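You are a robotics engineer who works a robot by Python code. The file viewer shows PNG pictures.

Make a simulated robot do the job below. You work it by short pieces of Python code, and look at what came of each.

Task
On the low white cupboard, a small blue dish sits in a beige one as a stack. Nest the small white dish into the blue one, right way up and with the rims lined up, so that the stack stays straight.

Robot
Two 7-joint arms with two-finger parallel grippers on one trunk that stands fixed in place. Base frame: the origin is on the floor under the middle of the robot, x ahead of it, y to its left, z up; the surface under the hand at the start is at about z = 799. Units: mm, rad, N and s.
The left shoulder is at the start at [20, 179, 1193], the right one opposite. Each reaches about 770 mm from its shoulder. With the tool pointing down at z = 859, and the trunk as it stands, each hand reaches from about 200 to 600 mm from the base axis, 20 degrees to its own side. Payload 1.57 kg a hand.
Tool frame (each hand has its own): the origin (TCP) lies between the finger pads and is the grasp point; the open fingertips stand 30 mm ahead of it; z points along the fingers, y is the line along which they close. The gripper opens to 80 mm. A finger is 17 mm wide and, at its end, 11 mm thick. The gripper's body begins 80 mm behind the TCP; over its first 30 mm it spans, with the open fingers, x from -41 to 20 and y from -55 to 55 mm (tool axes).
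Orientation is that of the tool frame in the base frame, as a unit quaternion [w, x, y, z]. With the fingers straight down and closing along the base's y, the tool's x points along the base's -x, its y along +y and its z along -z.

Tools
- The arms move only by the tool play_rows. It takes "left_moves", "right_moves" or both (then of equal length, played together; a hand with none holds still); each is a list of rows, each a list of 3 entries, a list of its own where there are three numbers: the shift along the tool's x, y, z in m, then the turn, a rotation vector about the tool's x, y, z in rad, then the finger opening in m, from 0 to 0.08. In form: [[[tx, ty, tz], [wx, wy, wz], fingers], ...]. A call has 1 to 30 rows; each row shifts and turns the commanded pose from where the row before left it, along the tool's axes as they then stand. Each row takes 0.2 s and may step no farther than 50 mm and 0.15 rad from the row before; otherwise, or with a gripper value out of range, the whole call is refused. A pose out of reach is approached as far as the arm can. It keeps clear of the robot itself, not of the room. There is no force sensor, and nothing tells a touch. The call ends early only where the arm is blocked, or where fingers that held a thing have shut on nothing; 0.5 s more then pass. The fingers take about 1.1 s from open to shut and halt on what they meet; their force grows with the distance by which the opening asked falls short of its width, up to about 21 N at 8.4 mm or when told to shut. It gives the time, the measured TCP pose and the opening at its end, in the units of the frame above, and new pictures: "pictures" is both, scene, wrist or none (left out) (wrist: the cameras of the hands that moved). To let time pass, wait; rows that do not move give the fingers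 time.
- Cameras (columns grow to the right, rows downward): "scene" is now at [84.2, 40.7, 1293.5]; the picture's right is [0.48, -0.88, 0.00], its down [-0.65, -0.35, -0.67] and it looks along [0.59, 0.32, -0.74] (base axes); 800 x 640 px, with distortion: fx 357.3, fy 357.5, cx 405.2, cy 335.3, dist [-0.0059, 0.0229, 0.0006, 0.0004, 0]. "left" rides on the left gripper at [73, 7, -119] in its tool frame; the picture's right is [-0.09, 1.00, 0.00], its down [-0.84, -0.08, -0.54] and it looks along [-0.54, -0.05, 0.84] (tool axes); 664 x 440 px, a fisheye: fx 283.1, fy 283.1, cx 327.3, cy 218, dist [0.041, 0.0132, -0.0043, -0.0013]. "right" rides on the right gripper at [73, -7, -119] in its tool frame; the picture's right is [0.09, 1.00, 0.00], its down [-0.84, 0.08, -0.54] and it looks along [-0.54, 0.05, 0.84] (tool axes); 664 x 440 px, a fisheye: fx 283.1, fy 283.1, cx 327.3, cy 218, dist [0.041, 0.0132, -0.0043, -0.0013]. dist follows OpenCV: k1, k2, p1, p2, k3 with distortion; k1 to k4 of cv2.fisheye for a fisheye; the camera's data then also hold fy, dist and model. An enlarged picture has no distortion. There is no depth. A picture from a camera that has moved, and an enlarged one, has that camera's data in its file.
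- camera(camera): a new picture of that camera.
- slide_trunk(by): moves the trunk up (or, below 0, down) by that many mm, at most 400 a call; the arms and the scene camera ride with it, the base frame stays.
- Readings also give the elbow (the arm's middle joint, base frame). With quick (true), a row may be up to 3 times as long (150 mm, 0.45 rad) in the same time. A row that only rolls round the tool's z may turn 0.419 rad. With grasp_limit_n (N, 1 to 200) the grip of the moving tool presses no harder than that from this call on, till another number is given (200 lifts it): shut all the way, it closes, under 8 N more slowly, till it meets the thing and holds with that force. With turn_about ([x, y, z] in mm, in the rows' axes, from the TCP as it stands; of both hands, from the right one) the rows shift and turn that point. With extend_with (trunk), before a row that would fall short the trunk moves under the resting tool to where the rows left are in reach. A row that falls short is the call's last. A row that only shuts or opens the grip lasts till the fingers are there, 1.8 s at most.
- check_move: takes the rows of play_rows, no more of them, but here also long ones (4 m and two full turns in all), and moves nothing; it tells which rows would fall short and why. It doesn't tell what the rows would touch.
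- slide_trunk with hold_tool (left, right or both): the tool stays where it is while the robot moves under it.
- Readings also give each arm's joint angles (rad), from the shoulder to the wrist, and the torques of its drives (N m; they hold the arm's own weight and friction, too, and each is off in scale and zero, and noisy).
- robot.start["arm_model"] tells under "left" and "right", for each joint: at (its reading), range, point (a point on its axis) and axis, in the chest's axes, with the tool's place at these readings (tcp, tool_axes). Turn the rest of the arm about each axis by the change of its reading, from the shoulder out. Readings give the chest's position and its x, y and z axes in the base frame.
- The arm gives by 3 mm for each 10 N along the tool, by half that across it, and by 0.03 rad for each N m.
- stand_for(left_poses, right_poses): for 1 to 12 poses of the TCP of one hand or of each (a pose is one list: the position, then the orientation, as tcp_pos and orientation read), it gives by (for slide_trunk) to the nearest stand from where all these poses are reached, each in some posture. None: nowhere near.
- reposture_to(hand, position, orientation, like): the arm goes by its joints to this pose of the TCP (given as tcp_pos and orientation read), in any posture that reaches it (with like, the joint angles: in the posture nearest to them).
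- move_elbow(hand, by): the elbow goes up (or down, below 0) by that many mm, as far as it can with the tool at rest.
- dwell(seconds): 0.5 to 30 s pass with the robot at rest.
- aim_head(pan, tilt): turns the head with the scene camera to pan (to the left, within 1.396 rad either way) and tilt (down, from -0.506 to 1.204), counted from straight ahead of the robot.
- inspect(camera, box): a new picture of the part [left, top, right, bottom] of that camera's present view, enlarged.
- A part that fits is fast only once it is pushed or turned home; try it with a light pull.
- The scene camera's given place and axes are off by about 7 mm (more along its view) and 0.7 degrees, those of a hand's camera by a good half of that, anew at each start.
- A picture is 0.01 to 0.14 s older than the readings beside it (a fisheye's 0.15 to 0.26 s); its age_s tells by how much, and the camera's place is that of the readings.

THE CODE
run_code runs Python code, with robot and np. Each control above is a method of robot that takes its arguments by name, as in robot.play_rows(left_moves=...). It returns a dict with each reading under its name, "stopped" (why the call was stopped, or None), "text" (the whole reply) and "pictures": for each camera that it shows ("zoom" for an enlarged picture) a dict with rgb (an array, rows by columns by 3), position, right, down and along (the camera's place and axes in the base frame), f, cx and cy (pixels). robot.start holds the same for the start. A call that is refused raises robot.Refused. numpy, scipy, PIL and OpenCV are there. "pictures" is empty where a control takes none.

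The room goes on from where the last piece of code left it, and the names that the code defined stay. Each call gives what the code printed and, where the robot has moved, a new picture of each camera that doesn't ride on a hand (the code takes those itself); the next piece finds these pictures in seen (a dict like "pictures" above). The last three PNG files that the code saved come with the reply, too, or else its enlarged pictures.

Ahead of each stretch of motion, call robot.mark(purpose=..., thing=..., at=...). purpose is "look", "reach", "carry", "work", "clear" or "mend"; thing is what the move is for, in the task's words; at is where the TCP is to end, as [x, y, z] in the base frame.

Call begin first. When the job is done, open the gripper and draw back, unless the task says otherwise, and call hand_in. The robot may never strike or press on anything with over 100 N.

Request:
begin()

```text
The code runs in /workdir/runs/start0.
time: 0.0
left_tcp_pos: [398.2, 351.3, 1119.6]
left_orientation: [0.001, 0.0, 1.0, 0.0]
left_width: 80.1
left_joint angles: [1.651, 1.129, -1.204, 1.566, 1.606, -2.011, 0.45]
left_joint torques: [9.14, 0.15, 4.61, -0.64, 0.1, 0.15, 0.05]
left_elbow: [163.9, 432.0, 1211.4]
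right_tcp_pos: [399.6, 28.9, 1099.2]
right_orientation: [0.0, 0.0, 1.0, 0.0]
right_width: 80.2
right_joint angles: [1.618, 0.19, -1.229, 1.501, -1.546, 1.923, -1.819]
right_joint torques: [13.04, -0.37, 5.05, 0.06, -0.06, -0.01, 0.06]
right_elbow: [310.0, -207.2, 1218.8]
trunk travel left (down, up): [-246.0, 324.0]
chest position: [-0.3, 0.5, 1192.7]
chest axes: [[1.0, 0.0, 0.0], [0.0, 1.0, 0.0], [0.0, 0.0, 1.0]]
head pan, tilt: [0.501, 0.831]
at 0 s; pictures: scene
```

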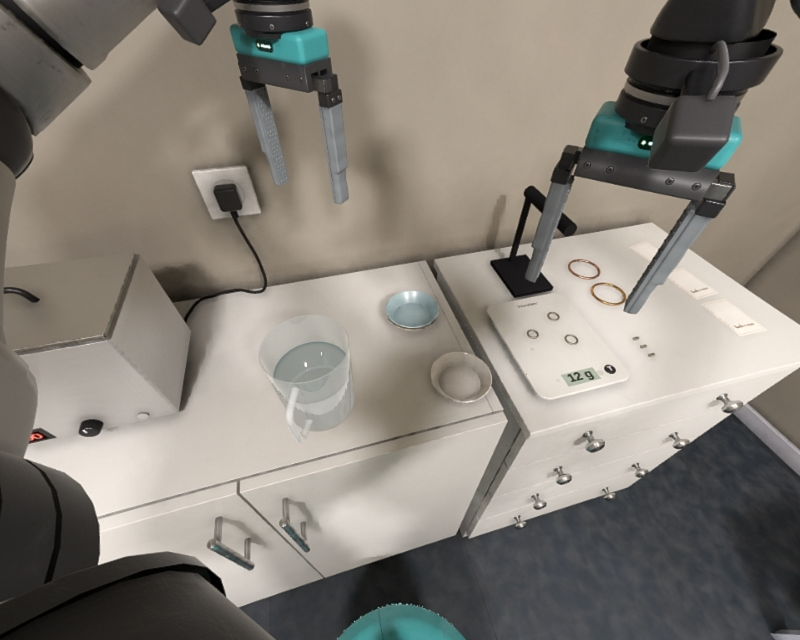

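```python
from PIL import Image
import cv2
print(robot.start.keys())
print(robot.start['arm_model'])
s=robot.camera(camera='scene')['pictures']['scene']
print({k:v for k,v in s.items() if k!='rgb'})
z=robot.inspect(camera='scene',box=[370,275,510,415])['pictures']['zoom']
print({k:v for k,v in z.items() if k!='rgb'},z['rgb'].shape)
Image.fromarray(z['rgb']).save('z.png')
L0=robot.camera(camera='left')['pictures']['left']
R0=robot.camera(camera='right')['pictures']['right']
print({k:v for k,v in L0.items() if k!='rgb'})
print({k:v for k,v in R0.items() if k!='rgb'})
Image.fromarray(L0['rgb']).save('l.png');Image.fromarray(R0['rgb']).save('r.png')
```

```text
dict_keys(['stopped', 'text', 'time', 'left_tcp_pos', 'left_orientation', 'left_width', 'left_joint angles', 'left_joint torques', 'left_elbow', 'right_tcp_pos', 'right_orientation', 'right_width', 'right_joint angles', 'right_joint torques', 'right_elbow', 'trunk travel left (down, up)', 'chest position', 'chest axes', 'head pan, tilt', 'pictures', 'arm_model'])
{'left': {'at': [1.65073, 1.1301, -1.20393, 1.56504, 1.60605, -2.0101, 0.45012], 'range': [[-1.15192, 2.96706], [-0.40143, 2.56563], [-2.56563, 2.56563], [0.03491, 2.51327], [-2.86234, 2.86234], [-2.00713, 2.00713], [-3.00197, 3.00197]], 'point': [[20.0, 113.2, 0.0], [20.0, 179.2, 0.0], [57.1, 258.2, 3.0], [166.8, 431.3, 22.0], [248.9, 423.2, 59.4], [397.9, 351.3, 137.2], [397.9, 351.3, 82.2]], 'axis': [[0.0, -1.0, 0.0], [-0.0799, 0.0, 0.9968], [-0.4252, -0.9044, -0.0341], [0.398, -0.153, -0.9045], [-0.8153, 0.393, -0.4252], [-0.4344, -0.9007, 0.0002], [0.0001, 0.0002, 1.0]], 'slides': [False, False, False, False, False, False, False], 'tcp': [397.9, 351.3, -72.8], 'tool_axes': [[-1.0, -0.0009, 0.0001], [-0.0009, 1.0, -0.0002], [-0.0001, -0.0002, -1.0]]}, 'right':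 {'at': [1.61792, 0.19076, -1.22958, 1.50081, -1.54706, 1.92405, -1.81933], 'range': [[-1.15192, 2.96706], [-0.40143, 2.56563], [-2.56563, 2.56563], [0.03491, 2.51327], [-2.86234, 2.86234], [-2.00713, 2.00713], [-3.00197, 3.00197]], 'point': [[20.0, -113.2, 0.0], [20.0, -179.2, 0.0], [105.7, -195.8, 4.0], [310.2, -208.3, 23.2], [357.4, -137.2, 53.5], [399.7, 29.1, 116.6], [399.7, 29.0, 61.6]], 'axis': [[0.0, -1.0, 0.0], [0.0471, 0.0, -0.9989], [0.9808, -0.1897, 0.0462], [-0.1078, -0.3286, 0.9383], [0.231, 0.9097, 0.3451], [-0.9692, 0.2461, 0.0001], [-0.0003, -0.0008, -1.0]], 'slides': [False, False, False, False, False, False, False], 'tcp': [399.6, 28.9, -93.4], 'tool_axes': [[-1.0, 0.0002, 0.0003], [0.0002, 1.0, -0.0008], [-0.0003, -0.0008, -1.0]]}}
{'position': array([  84.2,   40.7, 1293.5]), 'right': array([ 0.4806, -0.8769,  0.    ]), 'down': array([-0.6476, -0.3549, -0.6742]), 'along': array([ 0.5912,  0.324 , -0.7385]), 'f': 357.3, 'cx': 405.2, 'cy': 335.3, 'fy': 357.5, 'dist': array([-0.0059,  0.0229,  0.0006,  0.0004,  0.    ]), 'model': 'radial', 'age_s': 0.032}
{'position': array([  84.2,   40.7, 1293.5]), 'right': array([ 0.4806, -0.8769,  0.    ]), 'down': array([-0.6476, -0.3549, -0.6742]), 'along': array([ 0.5912,  0.324 , -0.7385]), 'f': 1634.3, 'cx': 240.7, 'cy': 275.7, 'age_s': 0.032} (640, 800, 3)
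{'position': array([ 324.6,  357.5, 1237.5]), 'right': array([9.090e-02, 9.958e-01, 7.000e-04]), 'down': array([ 0.8374, -0.0769,  0.5411]), 'along': array([ 0.5389, -0.0486, -0.8409]), 'f': 283.1, 'cx': 327.3, 'cy': 218.0, 'fy': 283.1, 'dist': array([ 0.041 ,  0.0132, -0.0043, -0.0013]), 'model': 'fisheye', 'age_s': 0.212}
{'position': array([ 325.8,   22.6, 1218.7]), 'right': array([-9.190e-02,  9.958e-01,  6.000e-04]), 'down': array([0.8379, 0.0771, 0.5404]), 'along': array([ 0.5381,  0.0501, -0.8414]), 'f': 283.1, 'cx': 327.3, 'cy': 218.0, 'fy': 283.1, 'dist': array([ 0.041 ,  0.0132, -0.0043, -0.0013]), 'model': 'fisheye', 'age_s': 0.18}
at 0 s; pictures: z.png, l.png, r.png
```

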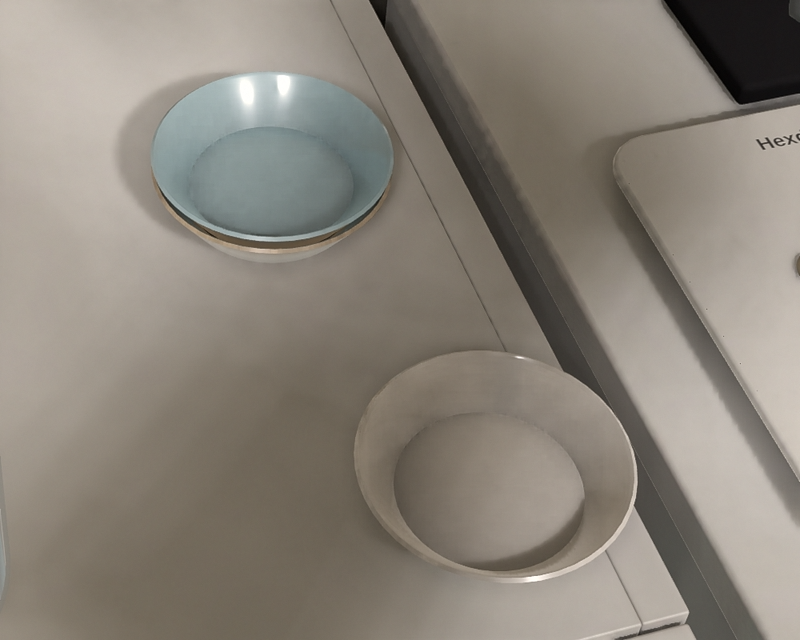

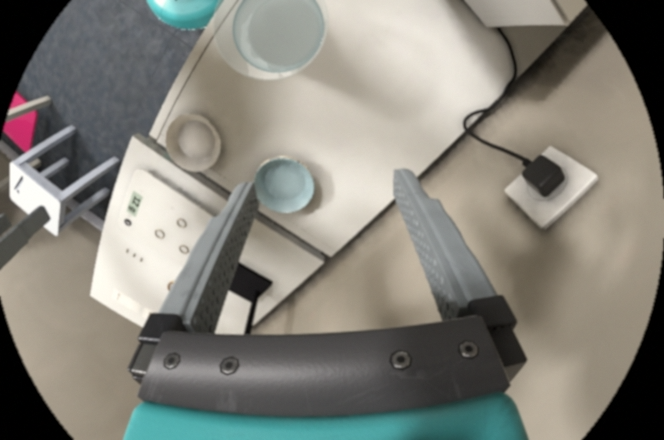

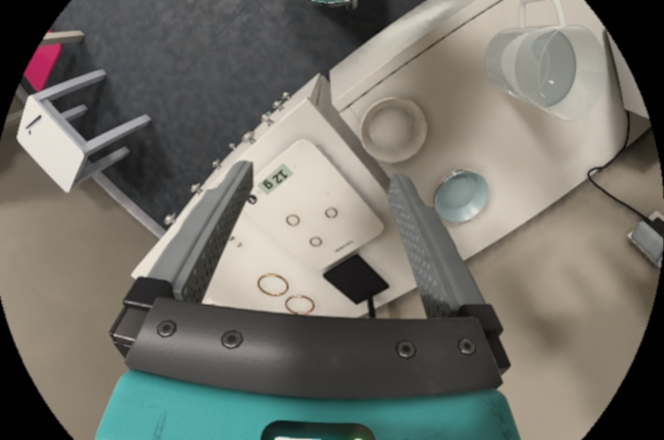

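```python
Z={}
def zoom(name,cam,box):
    z=robot.inspect(camera=cam,box=box)['pictures']['zoom']
    Z[name]=z; Image.fromarray(z['rgb']).save(name+'.png'); print(name,z['rgb'].shape,z['f'],z['cx'],z['cy'],z['along'])
    return z
zoom('sw','scene',[420,342,505,412]);zoom('sb','scene',[375,278,450,342]);zoom('rw','right',[345,85,505,235]);
```

```text
sw (640, 800, 3) 3268.7 -124.2 -61.1 [ 0.5912  0.324  -0.7385]
sb (640, 800, 3) 3575.5 326.9 573.2 [ 0.5912  0.324  -0.7385]
rw (664, 664, 3) 944.2 -59.2 570.4 [ 0.5381  0.0501 -0.8414]
at 0 s; pictures: sw.png, sb.png, rw.png
```

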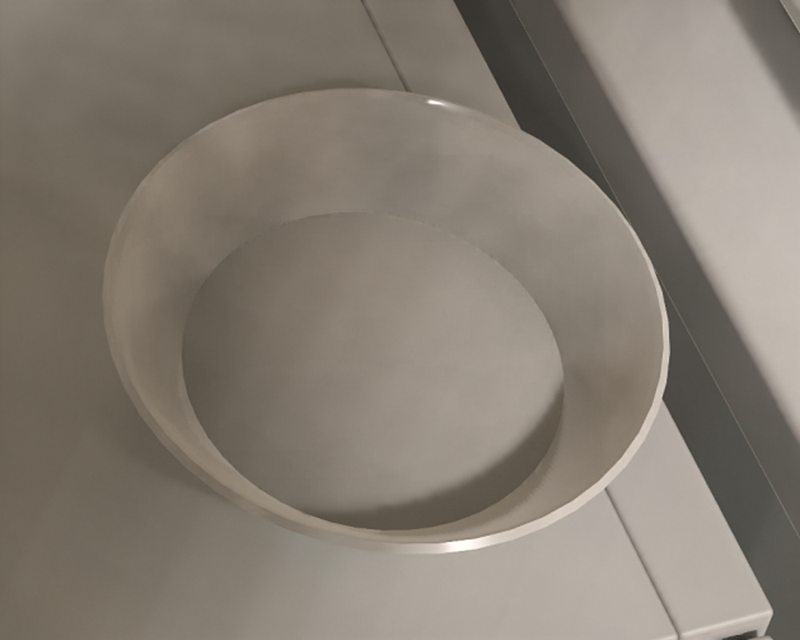

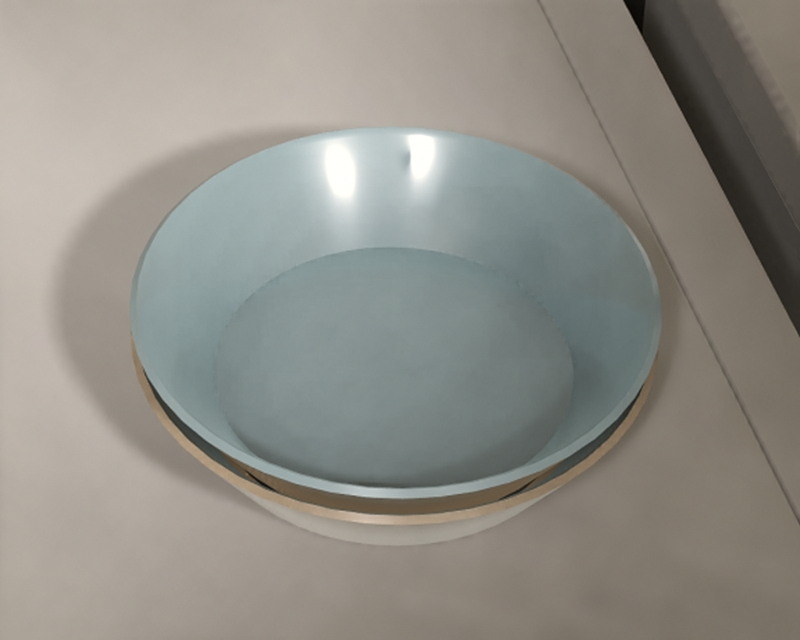

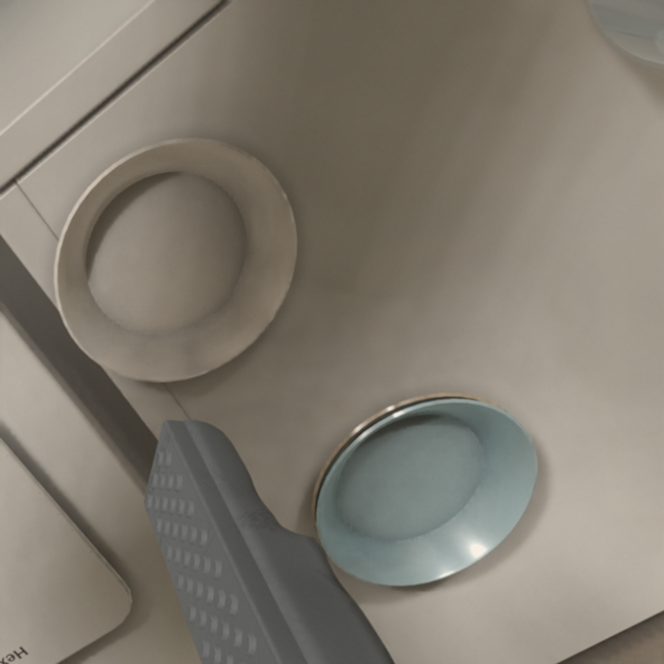

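```python
zoom('lw','left',[155,95,325,225]);
```

```text
lw (664, 664, 3) 922.5 671.2 558.7 [ 0.5389 -0.0486 -0.8409]
at 0 s; pictures: lw.png
```

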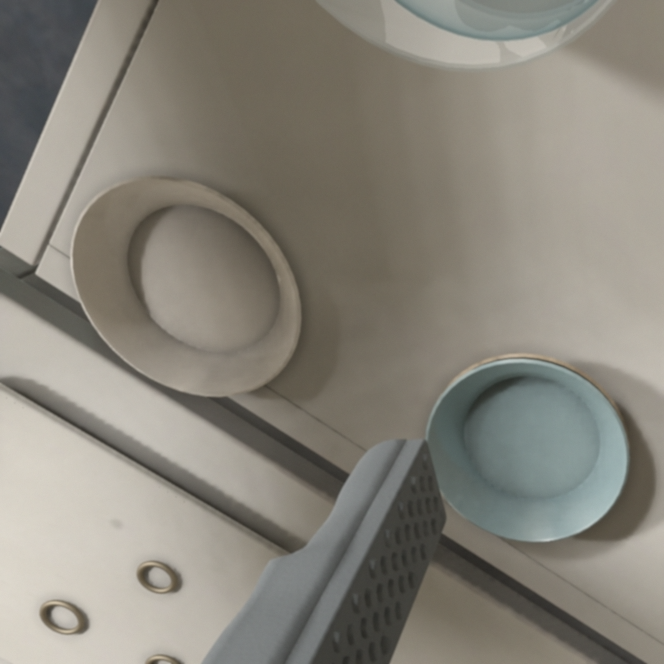

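```python
from scipy.optimize import least_squares
def ray(c,uv):
    uv=np.atleast_2d(np.array(uv,float))
    d=np.outer((uv[:,0]-c['cx'])/c['f'],c['right'])+np.outer((uv[:,1]-c['cy'])/c['f'],c['down'])+np.array(c['along'])
    return d/np.linalg.norm(d,axis=1)[:,None]
def onz(c,uv,z):
    d=ray(c,uv);p=np.array(c['position']);return p+d*((z-p[2])/d[:,2])[:,None]
def proj(c,P):
    P=np.atleast_2d(P)-np.array(c['position']);a=P@np.array(c['along'])
    return np.c_[c['cx']+c['f']*(P@np.array(c['right']))/a,c['cy']+c['f']*(P@np.array(c['down']))/a]
def circ(P):
    A=np.c_[2*P[:,0],2*P[:,1],np.ones(len(P))];b=(P[:,:2]**2).sum(1);s=np.linalg.lstsq(A,b,rcond=None)[0]
    r=np.sqrt(s[2]+s[0]**2+s[1]**2);return np.array([s[0],s[1],r,np.std(np.hypot(P[:,0]-s[0],P[:,1]-s[1]))])
W={'sw':[(104,300),(115,229),(160,161),(240,108),(350,88),(440,98),(520,129),(600,188),(650,260),(669,335),(661,400),(607,488),(530,532),(440,553),(330,541),(230,501),(160,440),(118,370)],
'rw':[(55,275),(70,218),(110,168),(190,138),(250,155),(285,192),(298,245),(280,305),(230,360),(160,382),(100,364),(66,325)],
'lw':[(71,255),(85,208),(150,177),(210,187),(265,228),(296,280),(300,330),(270,381),(215,397),(150,380),(97,330)]}
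B={'sb':[(131,310),(150,242),(220,171),(300,137),(390,127),(480,137),(570,175),(635,235),(661,310),(640,385),(570,452),(490,487),(400,498),(300,485),(220,448),(155,385)],
'rw':[(316,520),(332,470),(380,421),(450,398),(505,413),(537,462),(520,516),(470,566),(405,586),(350,574)],
'lw':[(427,440),(445,392),(480,366),(520,358),(575,372),(615,411),(629,460),(605,515),(540,542),(480,527)]}
for nm,D in (('W',W),('B',B)):
  for z in (815,825,835):
    print(nm,z,[ (k,circ(onz(Z[k],v,z)).round(1).tolist()) for k,v in D.items()])
WF={'sw':[(182,350),(200,287),(260,234),(350,211),(440,229),(520,282),(560,350),(563,410),(530,475),(470,515),(390,529),(230,460),(195,410)],
 'rw':[(88,270),(105,212),(170,171),(225,190),(246,240),(228,298),(160,333),(110,317)],
 'lw':[(128,258),(145,217),(190,205),(245,231),(279,285),(270,330),(220,352),(160,327)]}
BF={'sb':[(216,365),(240,305),(300,264),(390,247),(480,262),(545,305),(574,370),(555,435),(240,440)],'lw':[(463,435),(480,395),(525,376),(575,393),(599,440),(580,483),(535,498),(485,480)]}
for nm,D in (('WF',WF),('BF',BF)):
  for z in (800,805,810):
    print(nm,z,[ (k,circ(onz(Z[k],v,z)).round(1).tolist()) for k,v in D.items()])
```

```text
W 815 [('sw', [432.7, 127.4, 50.9, 0.3]), ('rw', [424.2, 131.0, 50.4, 0.3]), ('lw', [430.9, 125.3, 51.0, 0.4])]
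W 825 [('sw', [425.4, 125.6, 49.8, 0.3]), ('rw', [421.7, 128.3, 49.1, 0.2]), ('lw', [428.3, 130.8, 49.8, 0.4])]
W 835 [('sw', [418.1, 123.8, 48.7, 0.3]), ('rw', [419.3, 125.6, 47.9, 0.2]), ('lw', [425.8, 136.3, 48.6, 0.4])]
B 815 [('sb', [536.2, 273.2, 51.9, 0.4]), ('rw', [521.1, 276.3, 51.2, 0.4]), ('lw', [526.7, 266.5, 51.3, 0.3])]
B 825 [('sb', [526.8, 268.3, 50.9, 0.4]), ('rw', [516.2, 270.0, 49.9, 0.4]), ('lw', [521.9, 268.7, 50.1, 0.3])]
B 835 [('sb', [517.3, 263.5, 49.8, 0.4]), ('rw', [511.4, 263.7, 48.6, 0.4]), ('lw', [517.1, 270.8, 48.9, 0.3])]
WF 800 [('sw', [430.7, 127.0, 34.9, 0.2]), ('rw', [423.2, 130.4, 34.3, 0.3]), ('lw', [429.9, 126.6, 34.7, 0.3])]
WF 805 [('sw', [427.2, 126.1, 34.5, 0.2]), ('rw', [422.0, 129.1, 33.9, 0.3]), ('lw', [428.7, 129.2, 34.3, 0.3])]
WF 810 [('sw', [423.7, 125.3, 34.1, 0.2]), ('rw', [420.8, 127.8, 33.5, 0.3]), ('lw', [427.5, 131.9, 33.9, 0.3])]
BF 800 [('sb', [533.4, 271.7, 35.7, 0.2]), ('lw', [525.0, 266.4, 35.1, 0.4])]
BF 805 [('sb', [528.8, 269.4, 35.3, 0.2]), ('lw', [522.7, 267.4, 34.7, 0.4])]
BF 810 [('sb', [524.3, 267.0, 34.9, 0.2]), ('lw', [520.4, 268.5, 34.3, 0.4])]
at 0 s; pictures: none, as the robot has not moved
```

```python
zoom('f1','scene',[240,120,370,220]);zoom('f2','scene',[505,200,700,330]);zoom('f3','right',[200,130,460,300]);
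s0=s
def sray(uv):
    K=np.array([[s0['f'],0,s0['cx']],[0,s0['fy'],s0['cy']],[0,0,1]])
    u=cv2.undistortPoints(np.array(uv,float).reshape(-1,1,2),K,s0['dist']).reshape(-1,2)
    return u*s0['f']+[s0['cx'],s0['cy']]
print('jug base',onz(s0,sray([(322,402)]),799))
for z in (900,930,960): print('jug top',z,onz(s0,sray([(305,348),(261,352),(349,345)]),z).round())
print('scale',onz(s0,sray([(488,308),(545,397),(628,377),(562,291)]),820).round())
print('stand',onz(s0,sray([(520,275)]),810).round())
print('wall',onz(s0,sray([(190,302),(425,261)]),799).round())
print('beige rim',[ (z,circ(onz(Z['sb'],[(131,340),(150,398),(200,458),(290,507),(395,524),(500,508),(590,462),(640,402),(659,345)],z)).round(1)) for z in (820,822,824)])
print('blue rim',circ(onz(Z['sb'],B['sb'],829)))
print('beige base',[ (z,circ(onz(Z['sb'],[(260,503),(300,529),(350,542),(395,546),(450,540),(500,523),(535,503)],z)).round(1)) for z in (797,799,801)])
```

```text
f1 (640, 800, 3) 2198.9 1016.9 1336.9 [ 0.5912  0.324  -0.7385]
f2 (640, 800, 3) 1482.1 -414.1 611.7 [ 0.5912  0.324  -0.7385]
f3 (664, 664, 3) 657.9 324.0 340.1 [ 0.5381  0.0501 -0.8414]
jug base [[289.26268547 305.07159326 799.        ]]
jug top 900 [[308. 328. 900.]
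 [272. 379. 900.]
 [343. 276. 900.]]
jug top 930 [[291. 306. 930.]
 [257. 353. 930.]
 [323. 258. 930.]]
jug top 960 [[274. 285. 960.]
 [243. 327. 960.]
 [304. 240. 960.]]
scale [[ 603.  143.  820.]
 [ 454.   -4.  820.]
 [ 557. -112.  820.]
 [ 722.   29.  820.]]
stand [[746. 120. 810.]]
wall [[349. 689. 799.]
 [706. 329. 799.]]
beige rim [(820, array([5.243e+02, 2.671e+02, 5.000e+01, 4.000e-01])), (822, array([5.225e+02, 2.662e+02, 4.980e+01, 4.000e-01])), (824, array([5.206e+02, 2.652e+02, 4.960e+01, 4.000e-01]))]
blue rim [5.22992126e+02 2.66389155e+02 5.04193569e+01 4.09660642e-01]
beige base [(797, array([5.261e+02, 2.678e+02, 3.650e+01, 2.000e-01])), (799, array([5.243e+02, 2.669e+02, 3.630e+01, 2.000e-01])), (801, array([5.225e+02, 2.660e+02, 3.620e+01, 2.000e-01]))]
at 0 s; pictures: f1.png, f2.png, f3.png
```

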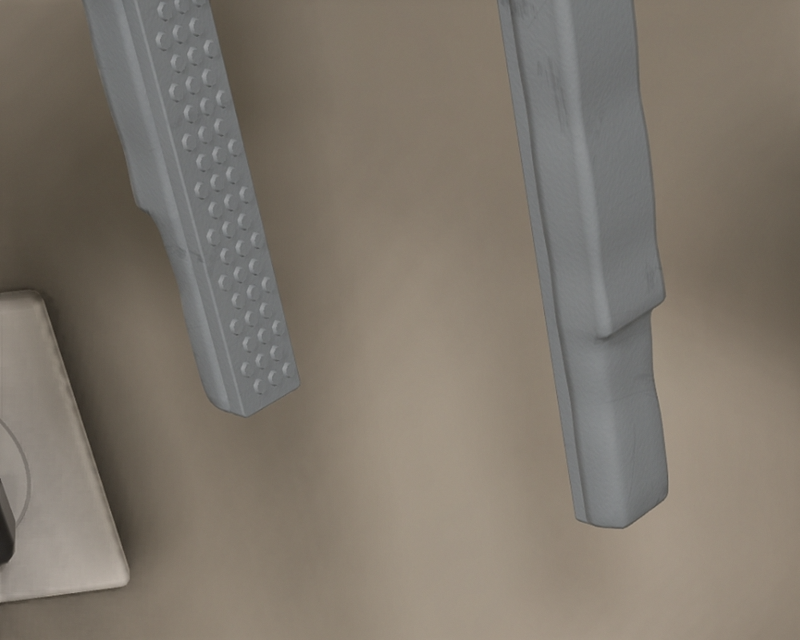

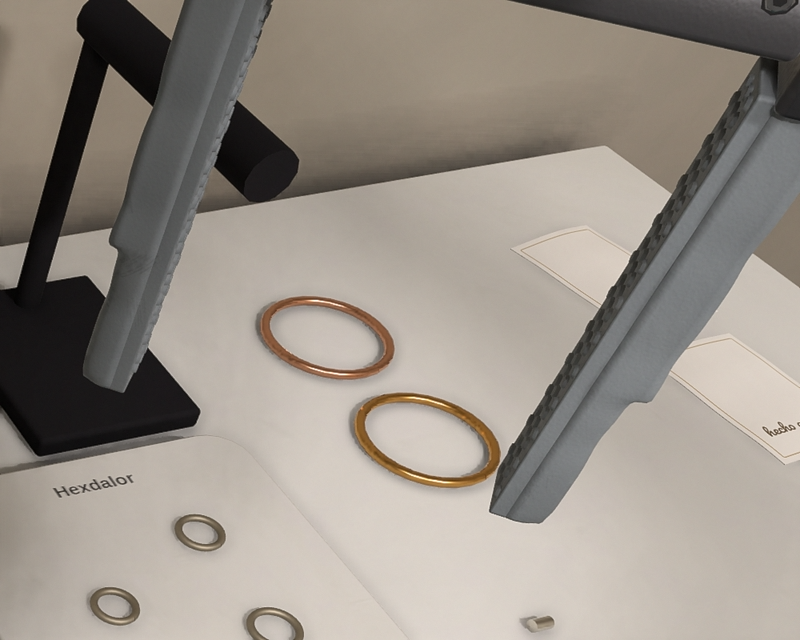

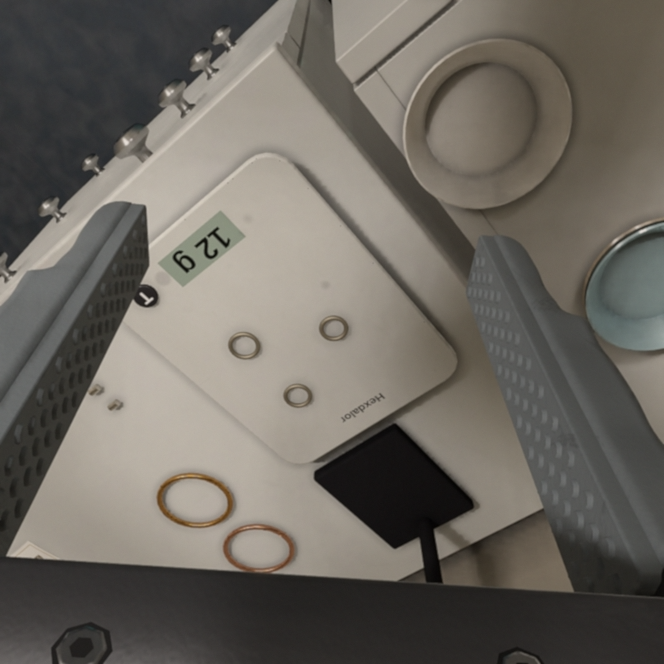

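```python
from scipy.spatial.transform import Rotation as Rot
def q2R(q): return Rot.from_quat([q[1],q[2],q[3],q[0]]).as_matrix()
def R2q(R):
    q=Rot.from_matrix(R).as_quat();return [q[3],q[0],q[1],q[2]]
st=robot.start
p0=np.array(st['right_tcp_pos']);Rr0=q2R(st['right_orientation'])
tips=np.array([[8.5,-40,30],[-8.5,-40,30],[8.5,40,30],[-8.5,40,30]])
print(proj(Z['f3'],p0+tips@Rr0.T).round(1))
print(proj(Z['f2'],p0+tips@Rr0.T).round(1))
print('f3 tips',(onz(Z['f3'],[(146,205),(149,263),(479,237),(469,287)],p0[2]-30)-p0)@Rr0)
pl=np.array(st['left_tcp_pos']);Rl=q2R(st['left_orientation'])
print(proj(Z['f1'],pl+tips@Rl.T).round(1))
def tri(obs):
    A=np.zeros((3,3));b=np.zeros(3)
    for c,uv in obs:
        d=ray(c,uv)[0];M=np.eye(3)-np.outer(d,d);A+=M;b+=M@c['position']
    X=np.linalg.solve(A,b)
    return X,[float(np.linalg.norm(np.cross(X-c['position'],ray(c,uv)[0]))) for c,uv in obs]
print('cabinet corner',tri([(s0,sray([(530,433)])),(Z['f3'],(277,44))]))
print('cupboard seam',tri([(Z['sw'],(678,636)),(Z['rw'],(17,180)),(Z['lw'],(49,244))]))
def graspR(az,tilt):
    a=np.radians(az);t=np.radians(tilt);e=np.array([np.cos(a),np.sin(a),0])
    z=-(e*np.sin(t)+np.array([0,0,np.cos(t)]));y=-e*np.cos(t)+np.array([0,0,np.sin(t)]);x=np.cross(y,z)
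    return np.c_[x,y,z],e
def row(pa,Ra,pb,Rb,w):
    return [(Ra.T@(pb-pa)/1000).tolist(),Rot.from_matrix(Ra.T@Rb).as_rotvec().tolist(),w]
Wc=np.array([425,128,823.]);Bc=np.array([517,268,829.])
for az in (-105,-120,-135):
    Rg,e=graspR(az,33)
    g=Wc+48*e-20*Rg[:,2];pre=g-45*Rg[:,2];b=g+Bc-Wc+[0,0,12]
    pts=[pre,g,g+[0,0,60],b+[0,0,40],b,b-60*Rg[:,2]]
    rows=[row(p0,Rr0,pre,Rg,.03)]+[row(pts[i],Rg,pts[i+1],Rg,.03) for i in range(len(pts)-1)]
    print(az,robot.check_move(right_moves=rows)['text'])
```

```text
[[160.2 221.6]
 [163.  283.7]
 [485.3 249.4]
 [470.7 308.6]]
[[451.6 480.9]
 [461.6 436.9]
 [ 96.7 372.3]
 [115.7 334.3]]
f3 tips [[ 12.44812185 -43.20738182  30.        ]
 [ -2.91703026 -43.27744666  30.        ]
 [ 11.61648851  37.71731413  30.        ]
 [ -2.26362145  38.19258331  30.        ]]
[[542.2 515.8]
 [595.2 478.4]
 [223.1 423.3]
 [280.1 390.1]]
cabinet corner (array([3.88709386e+02, 5.06664516e-01, 8.10969833e+02]), [1.1419680271887958, 1.1419680271888233])
cupboard seam (array([402.87654625,  60.68021739, 799.44703049]), [1.7225694951676642, 4.5407585261071235, 3.691018925685192])
-105 every row is in reach
-120 every row is in reach
-135 every row is in reach
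at 0 s; pictures: scene
```

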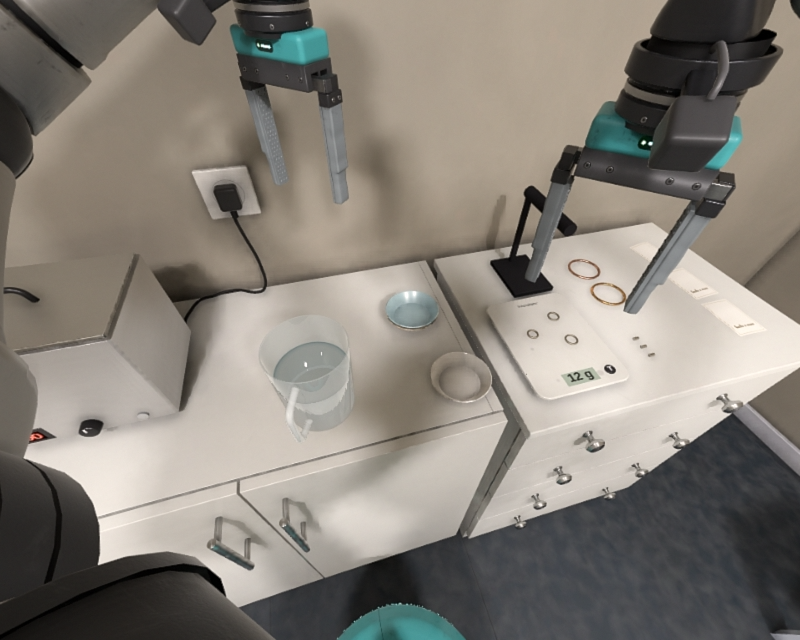

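```python
zoom('f4','left',[200,130,460,300]);
CAM={'sw':'s','sb':'s','f1':'s','f2':'s','rw':'r','f3':'r','lw':'l','f4':'l'}
def corr(c,d):
    M=np.c_[c['right'],c['down'],c['along']];U,_,V=np.linalg.svd(M);M=U@V
    M2=M@Rot.from_rotvec(d[3:]).as_matrix()
    o=dict(c);o.update(position=np.array(c['position'])+M@d[:3],right=M2[:,0],down=M2[:,1],along=M2[:,2]);return o
```

```text
f4 (664, 664, 3) 657.9 324.0 340.1 [ 0.5389 -0.0486 -0.8409]
at 0 s; pictures: f4.png
```

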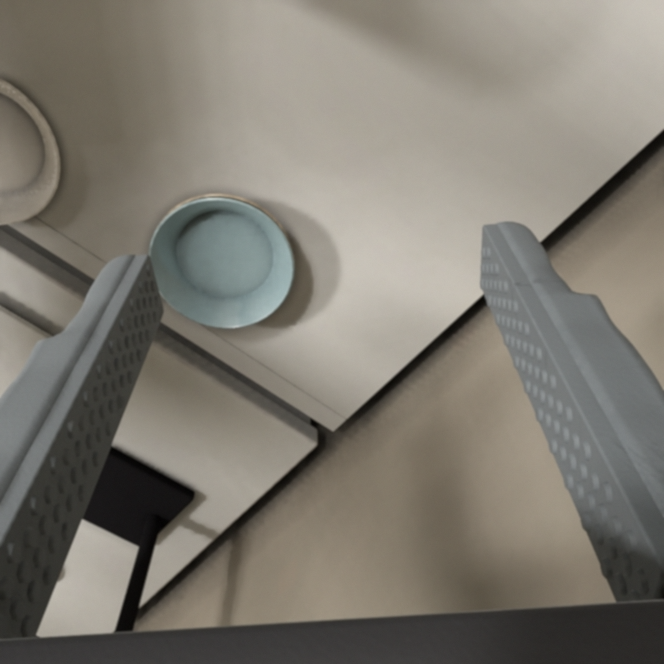

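```python
TIP=[('f3',p0,Rr0,40.1,[(1,-1,146,205),(-1,-1,149,263),(1,1,479,237),(-1,1,469,287)]),
('f4',pl,Rl,40.05,[(1,-1,148,255),(-1,-1,163,309),(1,1,483,226),(-1,1,481,286)]),
('f2',p0,Rr0,40.1,[(1,-1,490,512),(1,1,122,393)]),
('f1',pl,Rl,40.05,[(1,1,246,417),(-1,1,299,385),(1,-1,577,519)])]
CIR={'W':W,'B':B,'WF':WF,'BF':BF}
PTS=[{'sw':(678,636),'rw':(17,180),'lw':(49,244)}]
def unpack(x):
    return dict(s=x[0:6],l=x[6:12],r=x[12:18],W=x[18:21],B=x[21:24],R=x[24],Rf=x[25],dep=x[26],hw=x[27],P=x[28:].reshape(-1,3))
def res(x):
    u=unpack(x);C={k:corr(Z[k],u[v]) for k,v in CAM.items()};r=[]
    r+=list(u['s']/[4,4,6,.008,.008,.008])+list(u['l']/[2.5,2.5,3,.005,.005,.005])+list(u['r']/[2.5,2.5,3,.005,.005,.005])
    for k,p,R,h,L in TIP:
        for sx,sy,a,b in L:
            X=p+R@[sx*u['hw'],sy*h,30];d=np.linalg.norm(X-C[k]['position'])
            r+=list((proj(C[k],X)[0]-[a,b])*d/C[k]['f']/(0.5 if CAM[k]!='s' else 1.2))
    for n,D in CIR.items():
        c=u[n[0]].copy();rad=u['R']
        if len(n)>1:c[2]-=u['dep'];rad=u['Rf']
        for k,v in D.items():
            P=onz(C[k],v,c[2]);r+=list((np.hypot(*(P-c)[:,:2].T)-rad)/0.6)
    for X,D in zip(u['P'],PTS):
        for k,v in D.items():
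            d=np.linalg.norm(X-C[k]['position']);r+=list((proj(C[k],X)[0]-v)*d/C[k]['f']/0.8)
    return np.array(r)
x0=np.r_[np.zeros(18),Wc,Bc,49.5,34.3,19,7.2,403,61,799]
sol=least_squares(res,x0,x_scale='jac');U=unpack(sol.x)
np.set_printoptions(suppress=True,precision=3)
print(U,sol.cost);print(unpack(np.sqrt(np.diag(np.linalg.inv(sol.jac.T@sol.jac)))))
```

```text
{'s': array([ -3.029, -10.106,   5.272,  -0.015,  -0.004,  -0.009]), 'l': array([ 1.859, -0.556,  2.212, -0.   ,  0.001,  0.005]), 'r': array([ 1.437,  2.834,  3.794, -0.007,  0.005, -0.004]), 'W': array([428.983, 132.695, 820.432]), 'B': array([520.194, 272.163, 828.014]), 'R': np.float64(49.70009952463903), 'Rf': np.float64(34.25197486261447), 'dep': np.float64(17.700624709036298), 'hw': np.float64(7.580311447581123), 'P': array([[406.137,  65.175, 797.662]])} 38.73392729254797
{'s': array([1.558, 1.344, 0.957, 0.003, 0.003, 0.002]), 'l': array([0.622, 0.539, 0.77 , 0.003, 0.003, 0.002]), 'r': array([0.564, 0.579, 0.779, 0.003, 0.003, 0.002]), 'W': array([1.016, 0.539, 1.876]), 'B': array([1.279, 0.727, 1.902]), 'R': np.float64(0.1898087375087514), 'Rf': np.float64(0.15798641221807147), 'dep': np.float64(0.2773902489467351), 'hw': np.float64(0.18255426049824294), 'P': array([[1.132, 0.76 , 2.415]])}
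at 0 s; pictures: none, as the robot has not moved
```

```python
Wc=np.array([428.5,132.5,821.5]);Bc=np.array([520,272,828.5])
Rg,e=graspR(-120,34)
rim=Wc+48.6*e
pre=rim-55*Rg[:,2]
def rows_from(poses,ws):
    return [row(poses[i][0],poses[i][1],poses[i+1][0],poses[i+1][1],float(ws[i])) for i in range(len(poses)-1)]
def ease(t): return t*t*(3-2*t)
def bez(P,t):
    P=[np.array(p,float) for p in P]
    while len(P)>1:P=[P[i]*(1-t)+P[i+1]*t for i in range(len(P)-1)]
    return P[0]
N=12;rv=Rot.from_matrix(Rr0.T@Rg).as_rotvec()
poses=[(bez([p0,pre-60*Rg[:,2],pre],ease(i/N)),Rr0@Rot.from_rotvec(rv*ease(i/N)).as_matrix()) for i in range(N+1)]
ws=[0.08-(0.08-0.016)*min(1,(i+1)/10) for i in range(N)]
rows=rows_from(poses,ws)
print(pre,robot.check_move(right_moves=rows)['text'],max(np.linalg.norm(r[0]) for r in rows))
robot.mark(purpose='reach',thing='small white dish',at=pre.tolist())
o=robot.play_rows(right_moves=rows,pictures='wrist');print(o['text'])
cmd=(pre.copy(),Rg.copy())
Image.fromarray(o['pictures']['right']['rgb']).save('r.png')
```

```text
[388.822  63.776 867.097] every row is in reach 0.03307970397038962
time: 2.9
left_tcp_pos: [398.2, 351.3, 1119.6]
left_orientation: [0.001, -0.001, 1.0, 0.0]
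left_width: 80.1
left_joint angles: [1.66, 1.126, -1.201, 1.559, 1.607, -2.021, 0.449]
left_joint torques: [9.16, -0.05, 4.46, -0.64, 0.1, 0.17, 0.04]
left_elbow: [169.7, 430.2, 1210.8]
right_tcp_pos: [388.6, 63.1, 865.1]
right_orientation: [0.074, 0.249, 0.923, 0.283]
right_width: 15.7
right_joint angles: [1.028, 0.51, -1.456, 1.902, -2.272, 1.012, -1.192]
right_joint torques: [10.38, -0.2, 5.26, 2.26, -0.12, -0.55, 0.08]
right_elbow: [249.4, -294.6, 1055.7]
right joints allow a turn about the tool's z of: [4.189, -3.142]
trunk travel left (down, up): [-246.0, 324.0]
chest position: [1.7, 0.7, 1189.3]
chest axes: [[1.0, 0.0, 0.0], [0.0, 1.0, 0.0], [0.0, 0.0, 1.0]]
head pan, tilt: [0.501, 0.831]
at 3 s; pictures: scene, r.png
```

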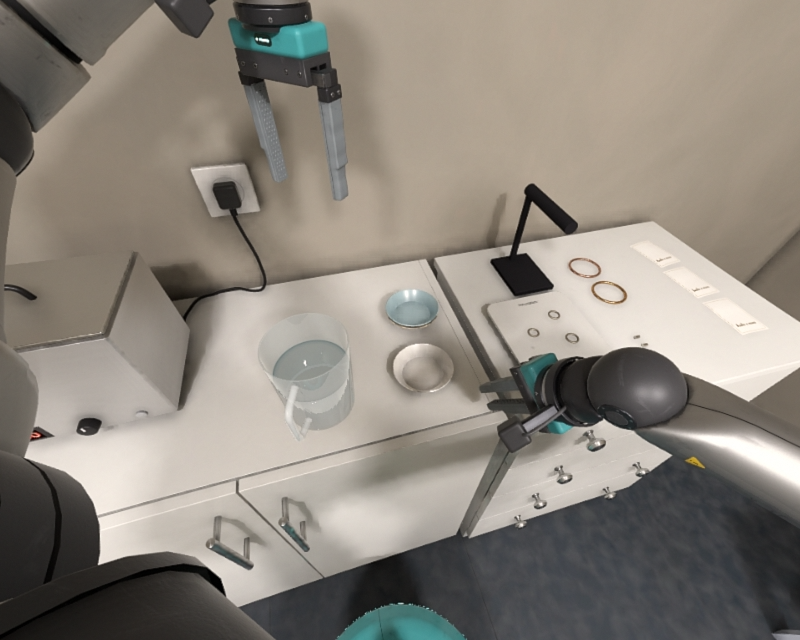

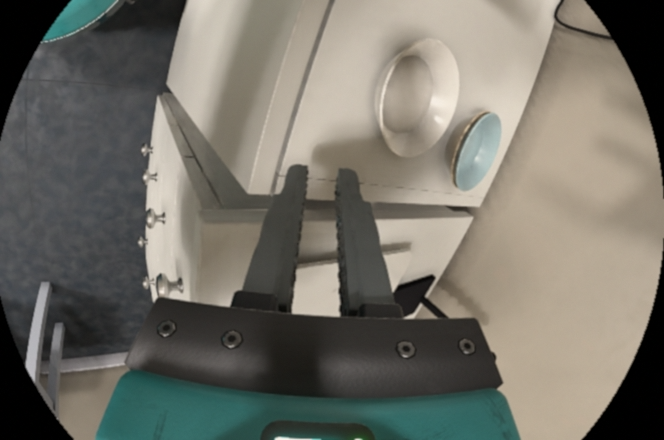

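```python
p1=np.array(o['right_tcp_pos']);R1=q2R(o['right_orientation'])
zoom('s2','scene',[380,325,520,425]);zoom('l2','left',[170,80,330,225]);zoom('r2','right',[355,25,525,205]);
```

```text
s2 (640, 800, 3) 2041.7 143.8 93.3 [ 0.591  0.324 -0.739]
l2 (664, 664, 3) 988.8 653.7 605.3 [ 0.539 -0.049 -0.841]
r2 (664, 664, 3) 735.4 -61.6 697.7 [ 0.722  0.172 -0.671]
at 3 s; pictures: s2.png, l2.png, r2.png
```

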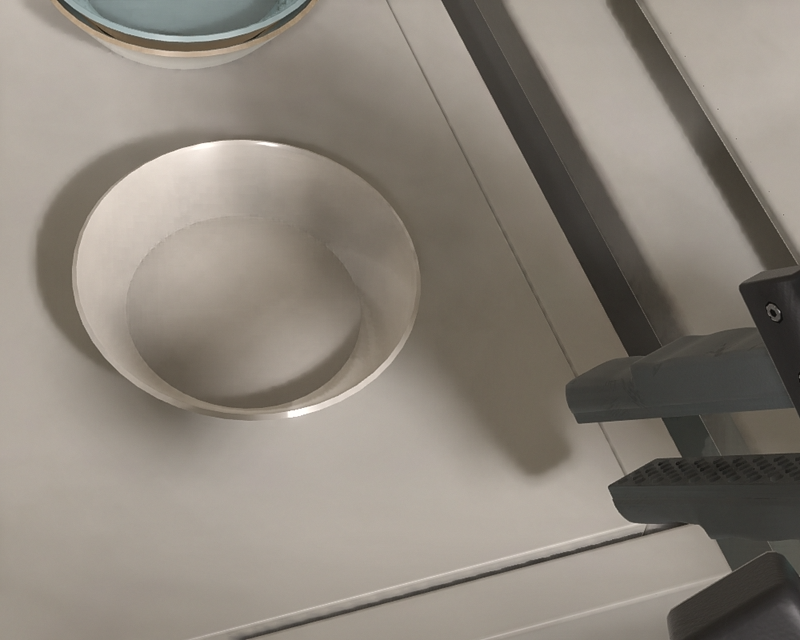

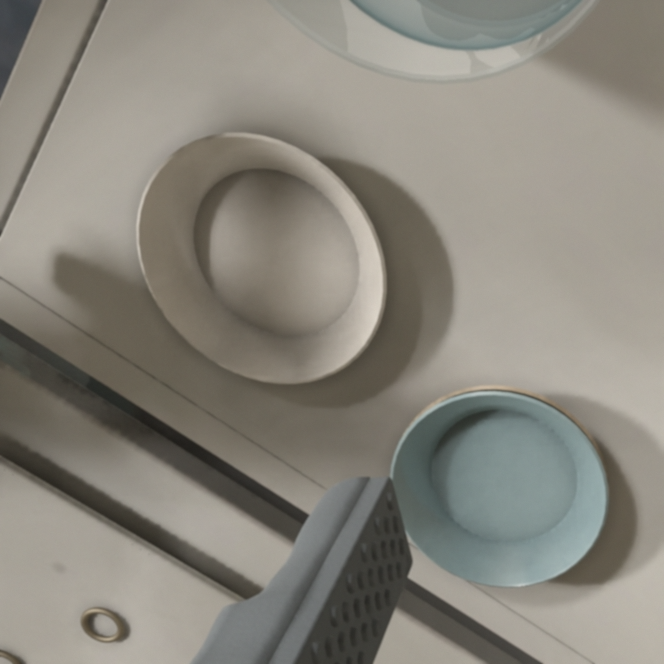

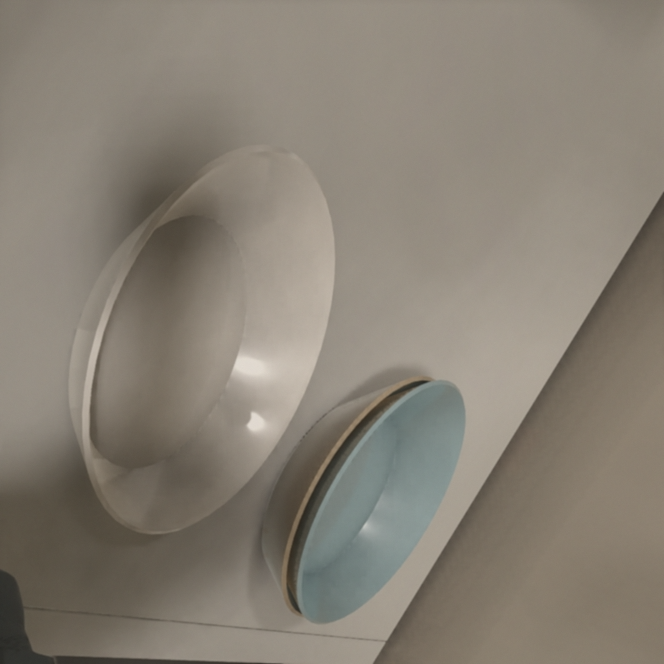

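```python
zoom('r2f','right',[265,135,385,255]);zoom('s2b','scene',[375,276,450,340]);zoom('r2b','right',[430,105,520,195]);
```

```text
r2f (664, 664, 3) 1505.8 345.0 461.3 [ 0.722  0.172 -0.671]
s2b (640, 800, 3) 3575.5 326.9 593.2 [ 0.591  0.324 -0.739]
r2b (664, 664, 3) 1460.0 -552.0 750.0 [ 0.722  0.172 -0.671]
at 3 s; pictures: r2f.png, s2b.png, r2b.png
```

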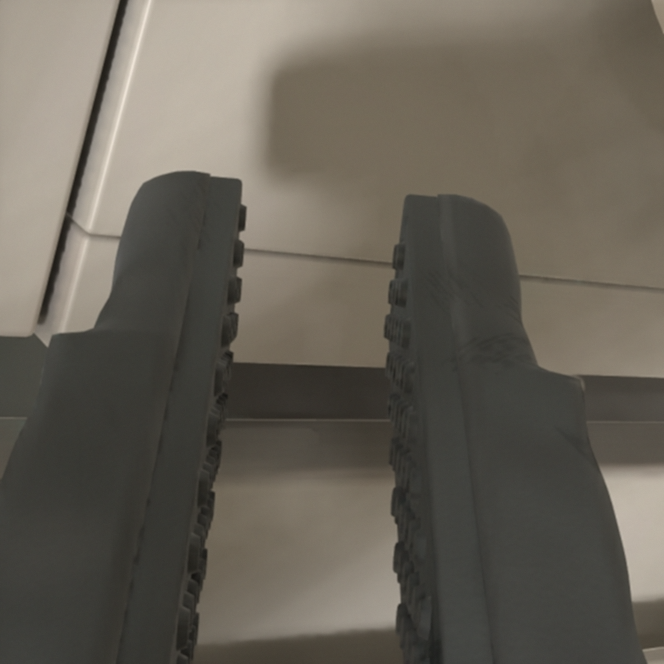

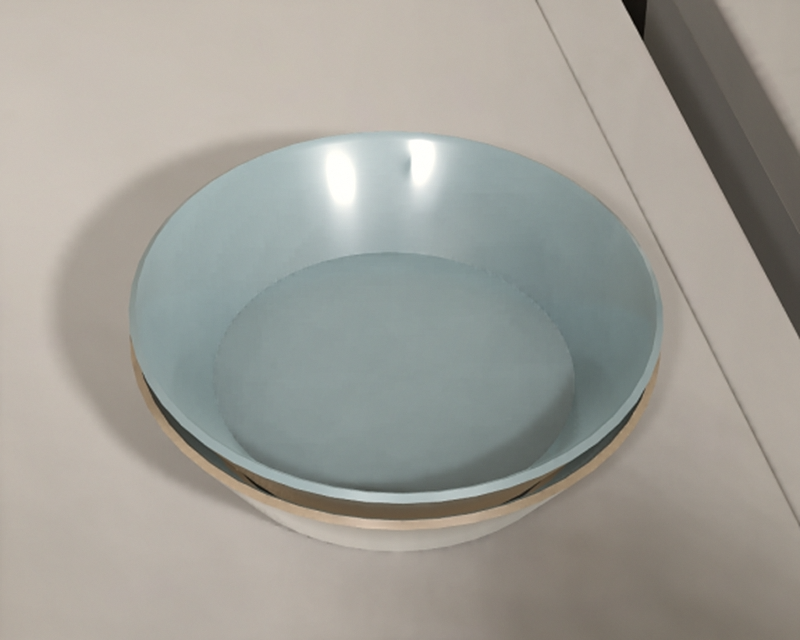

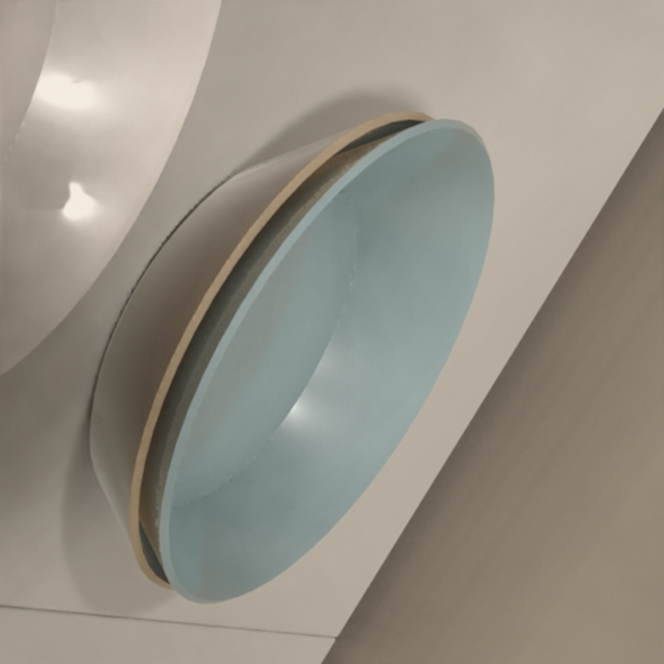

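```python
CAM.update(s2='s',l2='l',r2='r',r2f='r',s2b='s',r2b='r')
V={'s2':[(72,275),(85,220),(125,174),(180,148),(240,139),(310,151),(370,183),(408,228),(421,280),(405,340),(355,391),(300,414),(250,420),(185,410),(125,376),(85,327)],
'l2':[(137,225),(150,180),(185,146),(230,132),(290,144),(345,184),(378,238),(386,290),(368,344),(330,374),(285,384),(220,366),(165,315),(143,270)],
'r2':[(260,145),(300,159),(327,202),(335,260),(325,335),(295,412),(250,480),(200,520),(160,533),(120,520),(93,480),(83,430),(88,365),(112,290),(155,222),(210,168)]}
VF={'s2':[(127,310),(145,258),(190,225),(243,215),(305,230),(345,265),(361,310),(345,360),(300,396),(160,378)],
'l2':[(194,235),(210,190),(260,168),(320,192),(358,255),(345,310),(295,336),(230,308)],
'r2':[(190,215),(230,238),(245,295),(232,370),(190,438),(135,468)]}
B.update(s2b=[(130,315),(150,246),(220,175),(300,141),(390,131),(480,141),(570,178),(636,239),(662,315),(641,390),(570,457),(490,492),(400,503),(300,490),(220,453),(155,391)],
 r2b=[(445,119),(480,139),(494,195),(481,280),(440,382),(380,475),(310,552),(250,592),(205,603),(172,585),(159,530),(172,450),(212,355),(270,260),(335,184),(395,136)],
 l2=[(391,475),(408,430),(450,398),(495,390),(550,405),(592,446),(608,497),(585,555),(515,587),(450,572)])
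CIR={'W':W,'B':B,'WF':WF,'BF':BF,'V':V,'VF':VF}
TIP+= [('r2f',p1,R1,7.85,[(1,-1,242,180),(1,1,405,195)]),('s2',p1,R1,7.85,[(1,-1,609,487),(1,1,578,423)])]
PTS[0].update(r2f=(88,233),s2=(647,523))
th=np.linspace(0,2*np.pi,721)
def cdist(c,ctr,rad,pts,Rm=np.eye(3)):
    P=ctr+(np.c_[np.cos(th),np.sin(th),0*th]*rad)@Rm.T;q=proj(c,P);pts=np.array(pts,float)
    m=(q[1:]+q[:-1])/2;i=np.argmin(((pts[:,None]-m[None])**2).sum(2),1)
    t=q[i+1]-q[i];t/=np.linalg.norm(t,axis=1)[:,None];d=pts-q[i]
    return (t[:,0]*d[:,1]-t[:,1]*d[:,0])*((ctr-c['position'])@c['along'])/c['f']
def unpack(x):
    return dict(s=x[0:6],l=x[6:12],r=x[12:18],W=x[18:21],B=x[21:24],R=x[24],Rf=x[25],dep=x[26],hw=x[27],V=np.r_[x[28:30],x[20]],P=x[30:].reshape(-1,3))
def res(x):
    u=unpack(x);C={k:corr(Z[k],u[v]) for k,v in CAM.items()};r=[]
    r+=list(u['s']/[4,4,6,.008,.008,.008])+list(u['l']/[2.5,2.5,3,.005,.005,.005])+list(u['r']/[2.5,2.5,3,.005,.005,.005])
    for k,p,R,h,L in TIP:
        for sx,sy,a,b in L:
            X=p+R@[sx*u['hw'],sy*h,30];d=np.linalg.norm(X-C[k]['position'])
            r+=list((proj(C[k],X)[0]-[a,b])*d/C[k]['f']/(0.5 if CAM[k]!='s' else 1.2))
    for n,D in CIR.items():
        c=u[n[0]].copy();rad=u['R']
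        if len(n)>1:c[2]-=u['dep'];rad=u['Rf']
        for k,v in D.items(): r+=list(cdist(C[k],c,rad,v)/0.6)
    for X,D in zip(u['P'],PTS):
        for k,v in D.items():
            d=np.linalg.norm(X-C[k]['position']);r+=list((proj(C[k],X)[0]-v)*d/C[k]['f']/0.8)
    return np.array(r)
x0=np.r_[sol.x[:28],415,190,sol.x[28:]]
sol2=least_squares(res,x0,x_scale='jac');U=unpack(sol2.x)
print(U,sol2.cost,len(sol2.fun));print(unpack(np.sqrt(np.diag(np.linalg.inv(sol2.jac.T@sol2.jac)))))
print(sol2.fun[:60].round(1))
print('pose err',p1-cmd[0],Rot.from_matrix(Rg.T@R1).as_rotvec())
```

```text
{'s': array([ -6.508, -10.502,   5.221,  -0.015,   0.005,  -0.009]), 'l': array([ 2.557, -1.679,  2.532, -0.008, -0.003,  0.005]), 'r': array([ 2.593,  1.128,  0.747, -0.016, -0.005, -0.007]), 'W': array([430.846, 130.687, 819.769]), 'B': array([523.413, 270.275, 826.518]), 'R': np.float64(49.87073604739407), 'Rf': np.float64(34.380086873575436), 'dep': np.float64(18.00474454247726), 'hw': np.float64(7.443780071755239), 'V': array([414.661, 191.402, 819.769]), 'P': array([[407.765,  63.199, 797.159]])} 108.13191636448222 297
{'s': array([1.317, 1.088, 0.691, 0.002, 0.002, 0.002]), 'l': array([0.451, 0.45 , 0.713, 0.002, 0.002, 0.002]), 'r': array([0.312, 0.407, 0.656, 0.002, 0.001, 0.002]), 'W': array([0.66 , 0.314, 0.632]), 'B': array([0.766, 0.421, 0.554]), 'R': np.float64(0.09390492388710278), 'Rf': np.float64(0.09321882703768394), 'dep': np.float64(0.22183793840668728), 'hw': np.float64(0.16999113508055144), 'V': array([0.615, 0.343, 0.632]), 'P': array([[0.809, 0.434, 1.124]])}
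[-1.6 -2.6  0.9 -1.9  0.7 -1.2  1.  -0.7  0.8 -1.6 -0.6  1.1  1.   0.5
  0.2 -3.2 -0.9 -1.5  3.1  1.8  3.1  0.3  0.1  0.9 -1.4  2.2  0.9  0.6
  0.4 -0.  -0.4  0.1 -0.5 -2.2 -0.6 -0.5  1.  -0.1 -1.2 -0.5 -1.6 -0.2
 -1.7 -0.6  0.7 -1.2 -2.6 -1.4 -1.3 -0.  -0.2  1.7  0.1  0.4  0.3  0.6
  0.1  0.2  0.   0.1]
pose err [-0.222 -0.676 -1.997] [-0.     0.002  0.004]
at 3 s; pictures: none, as the robot has not moved
```

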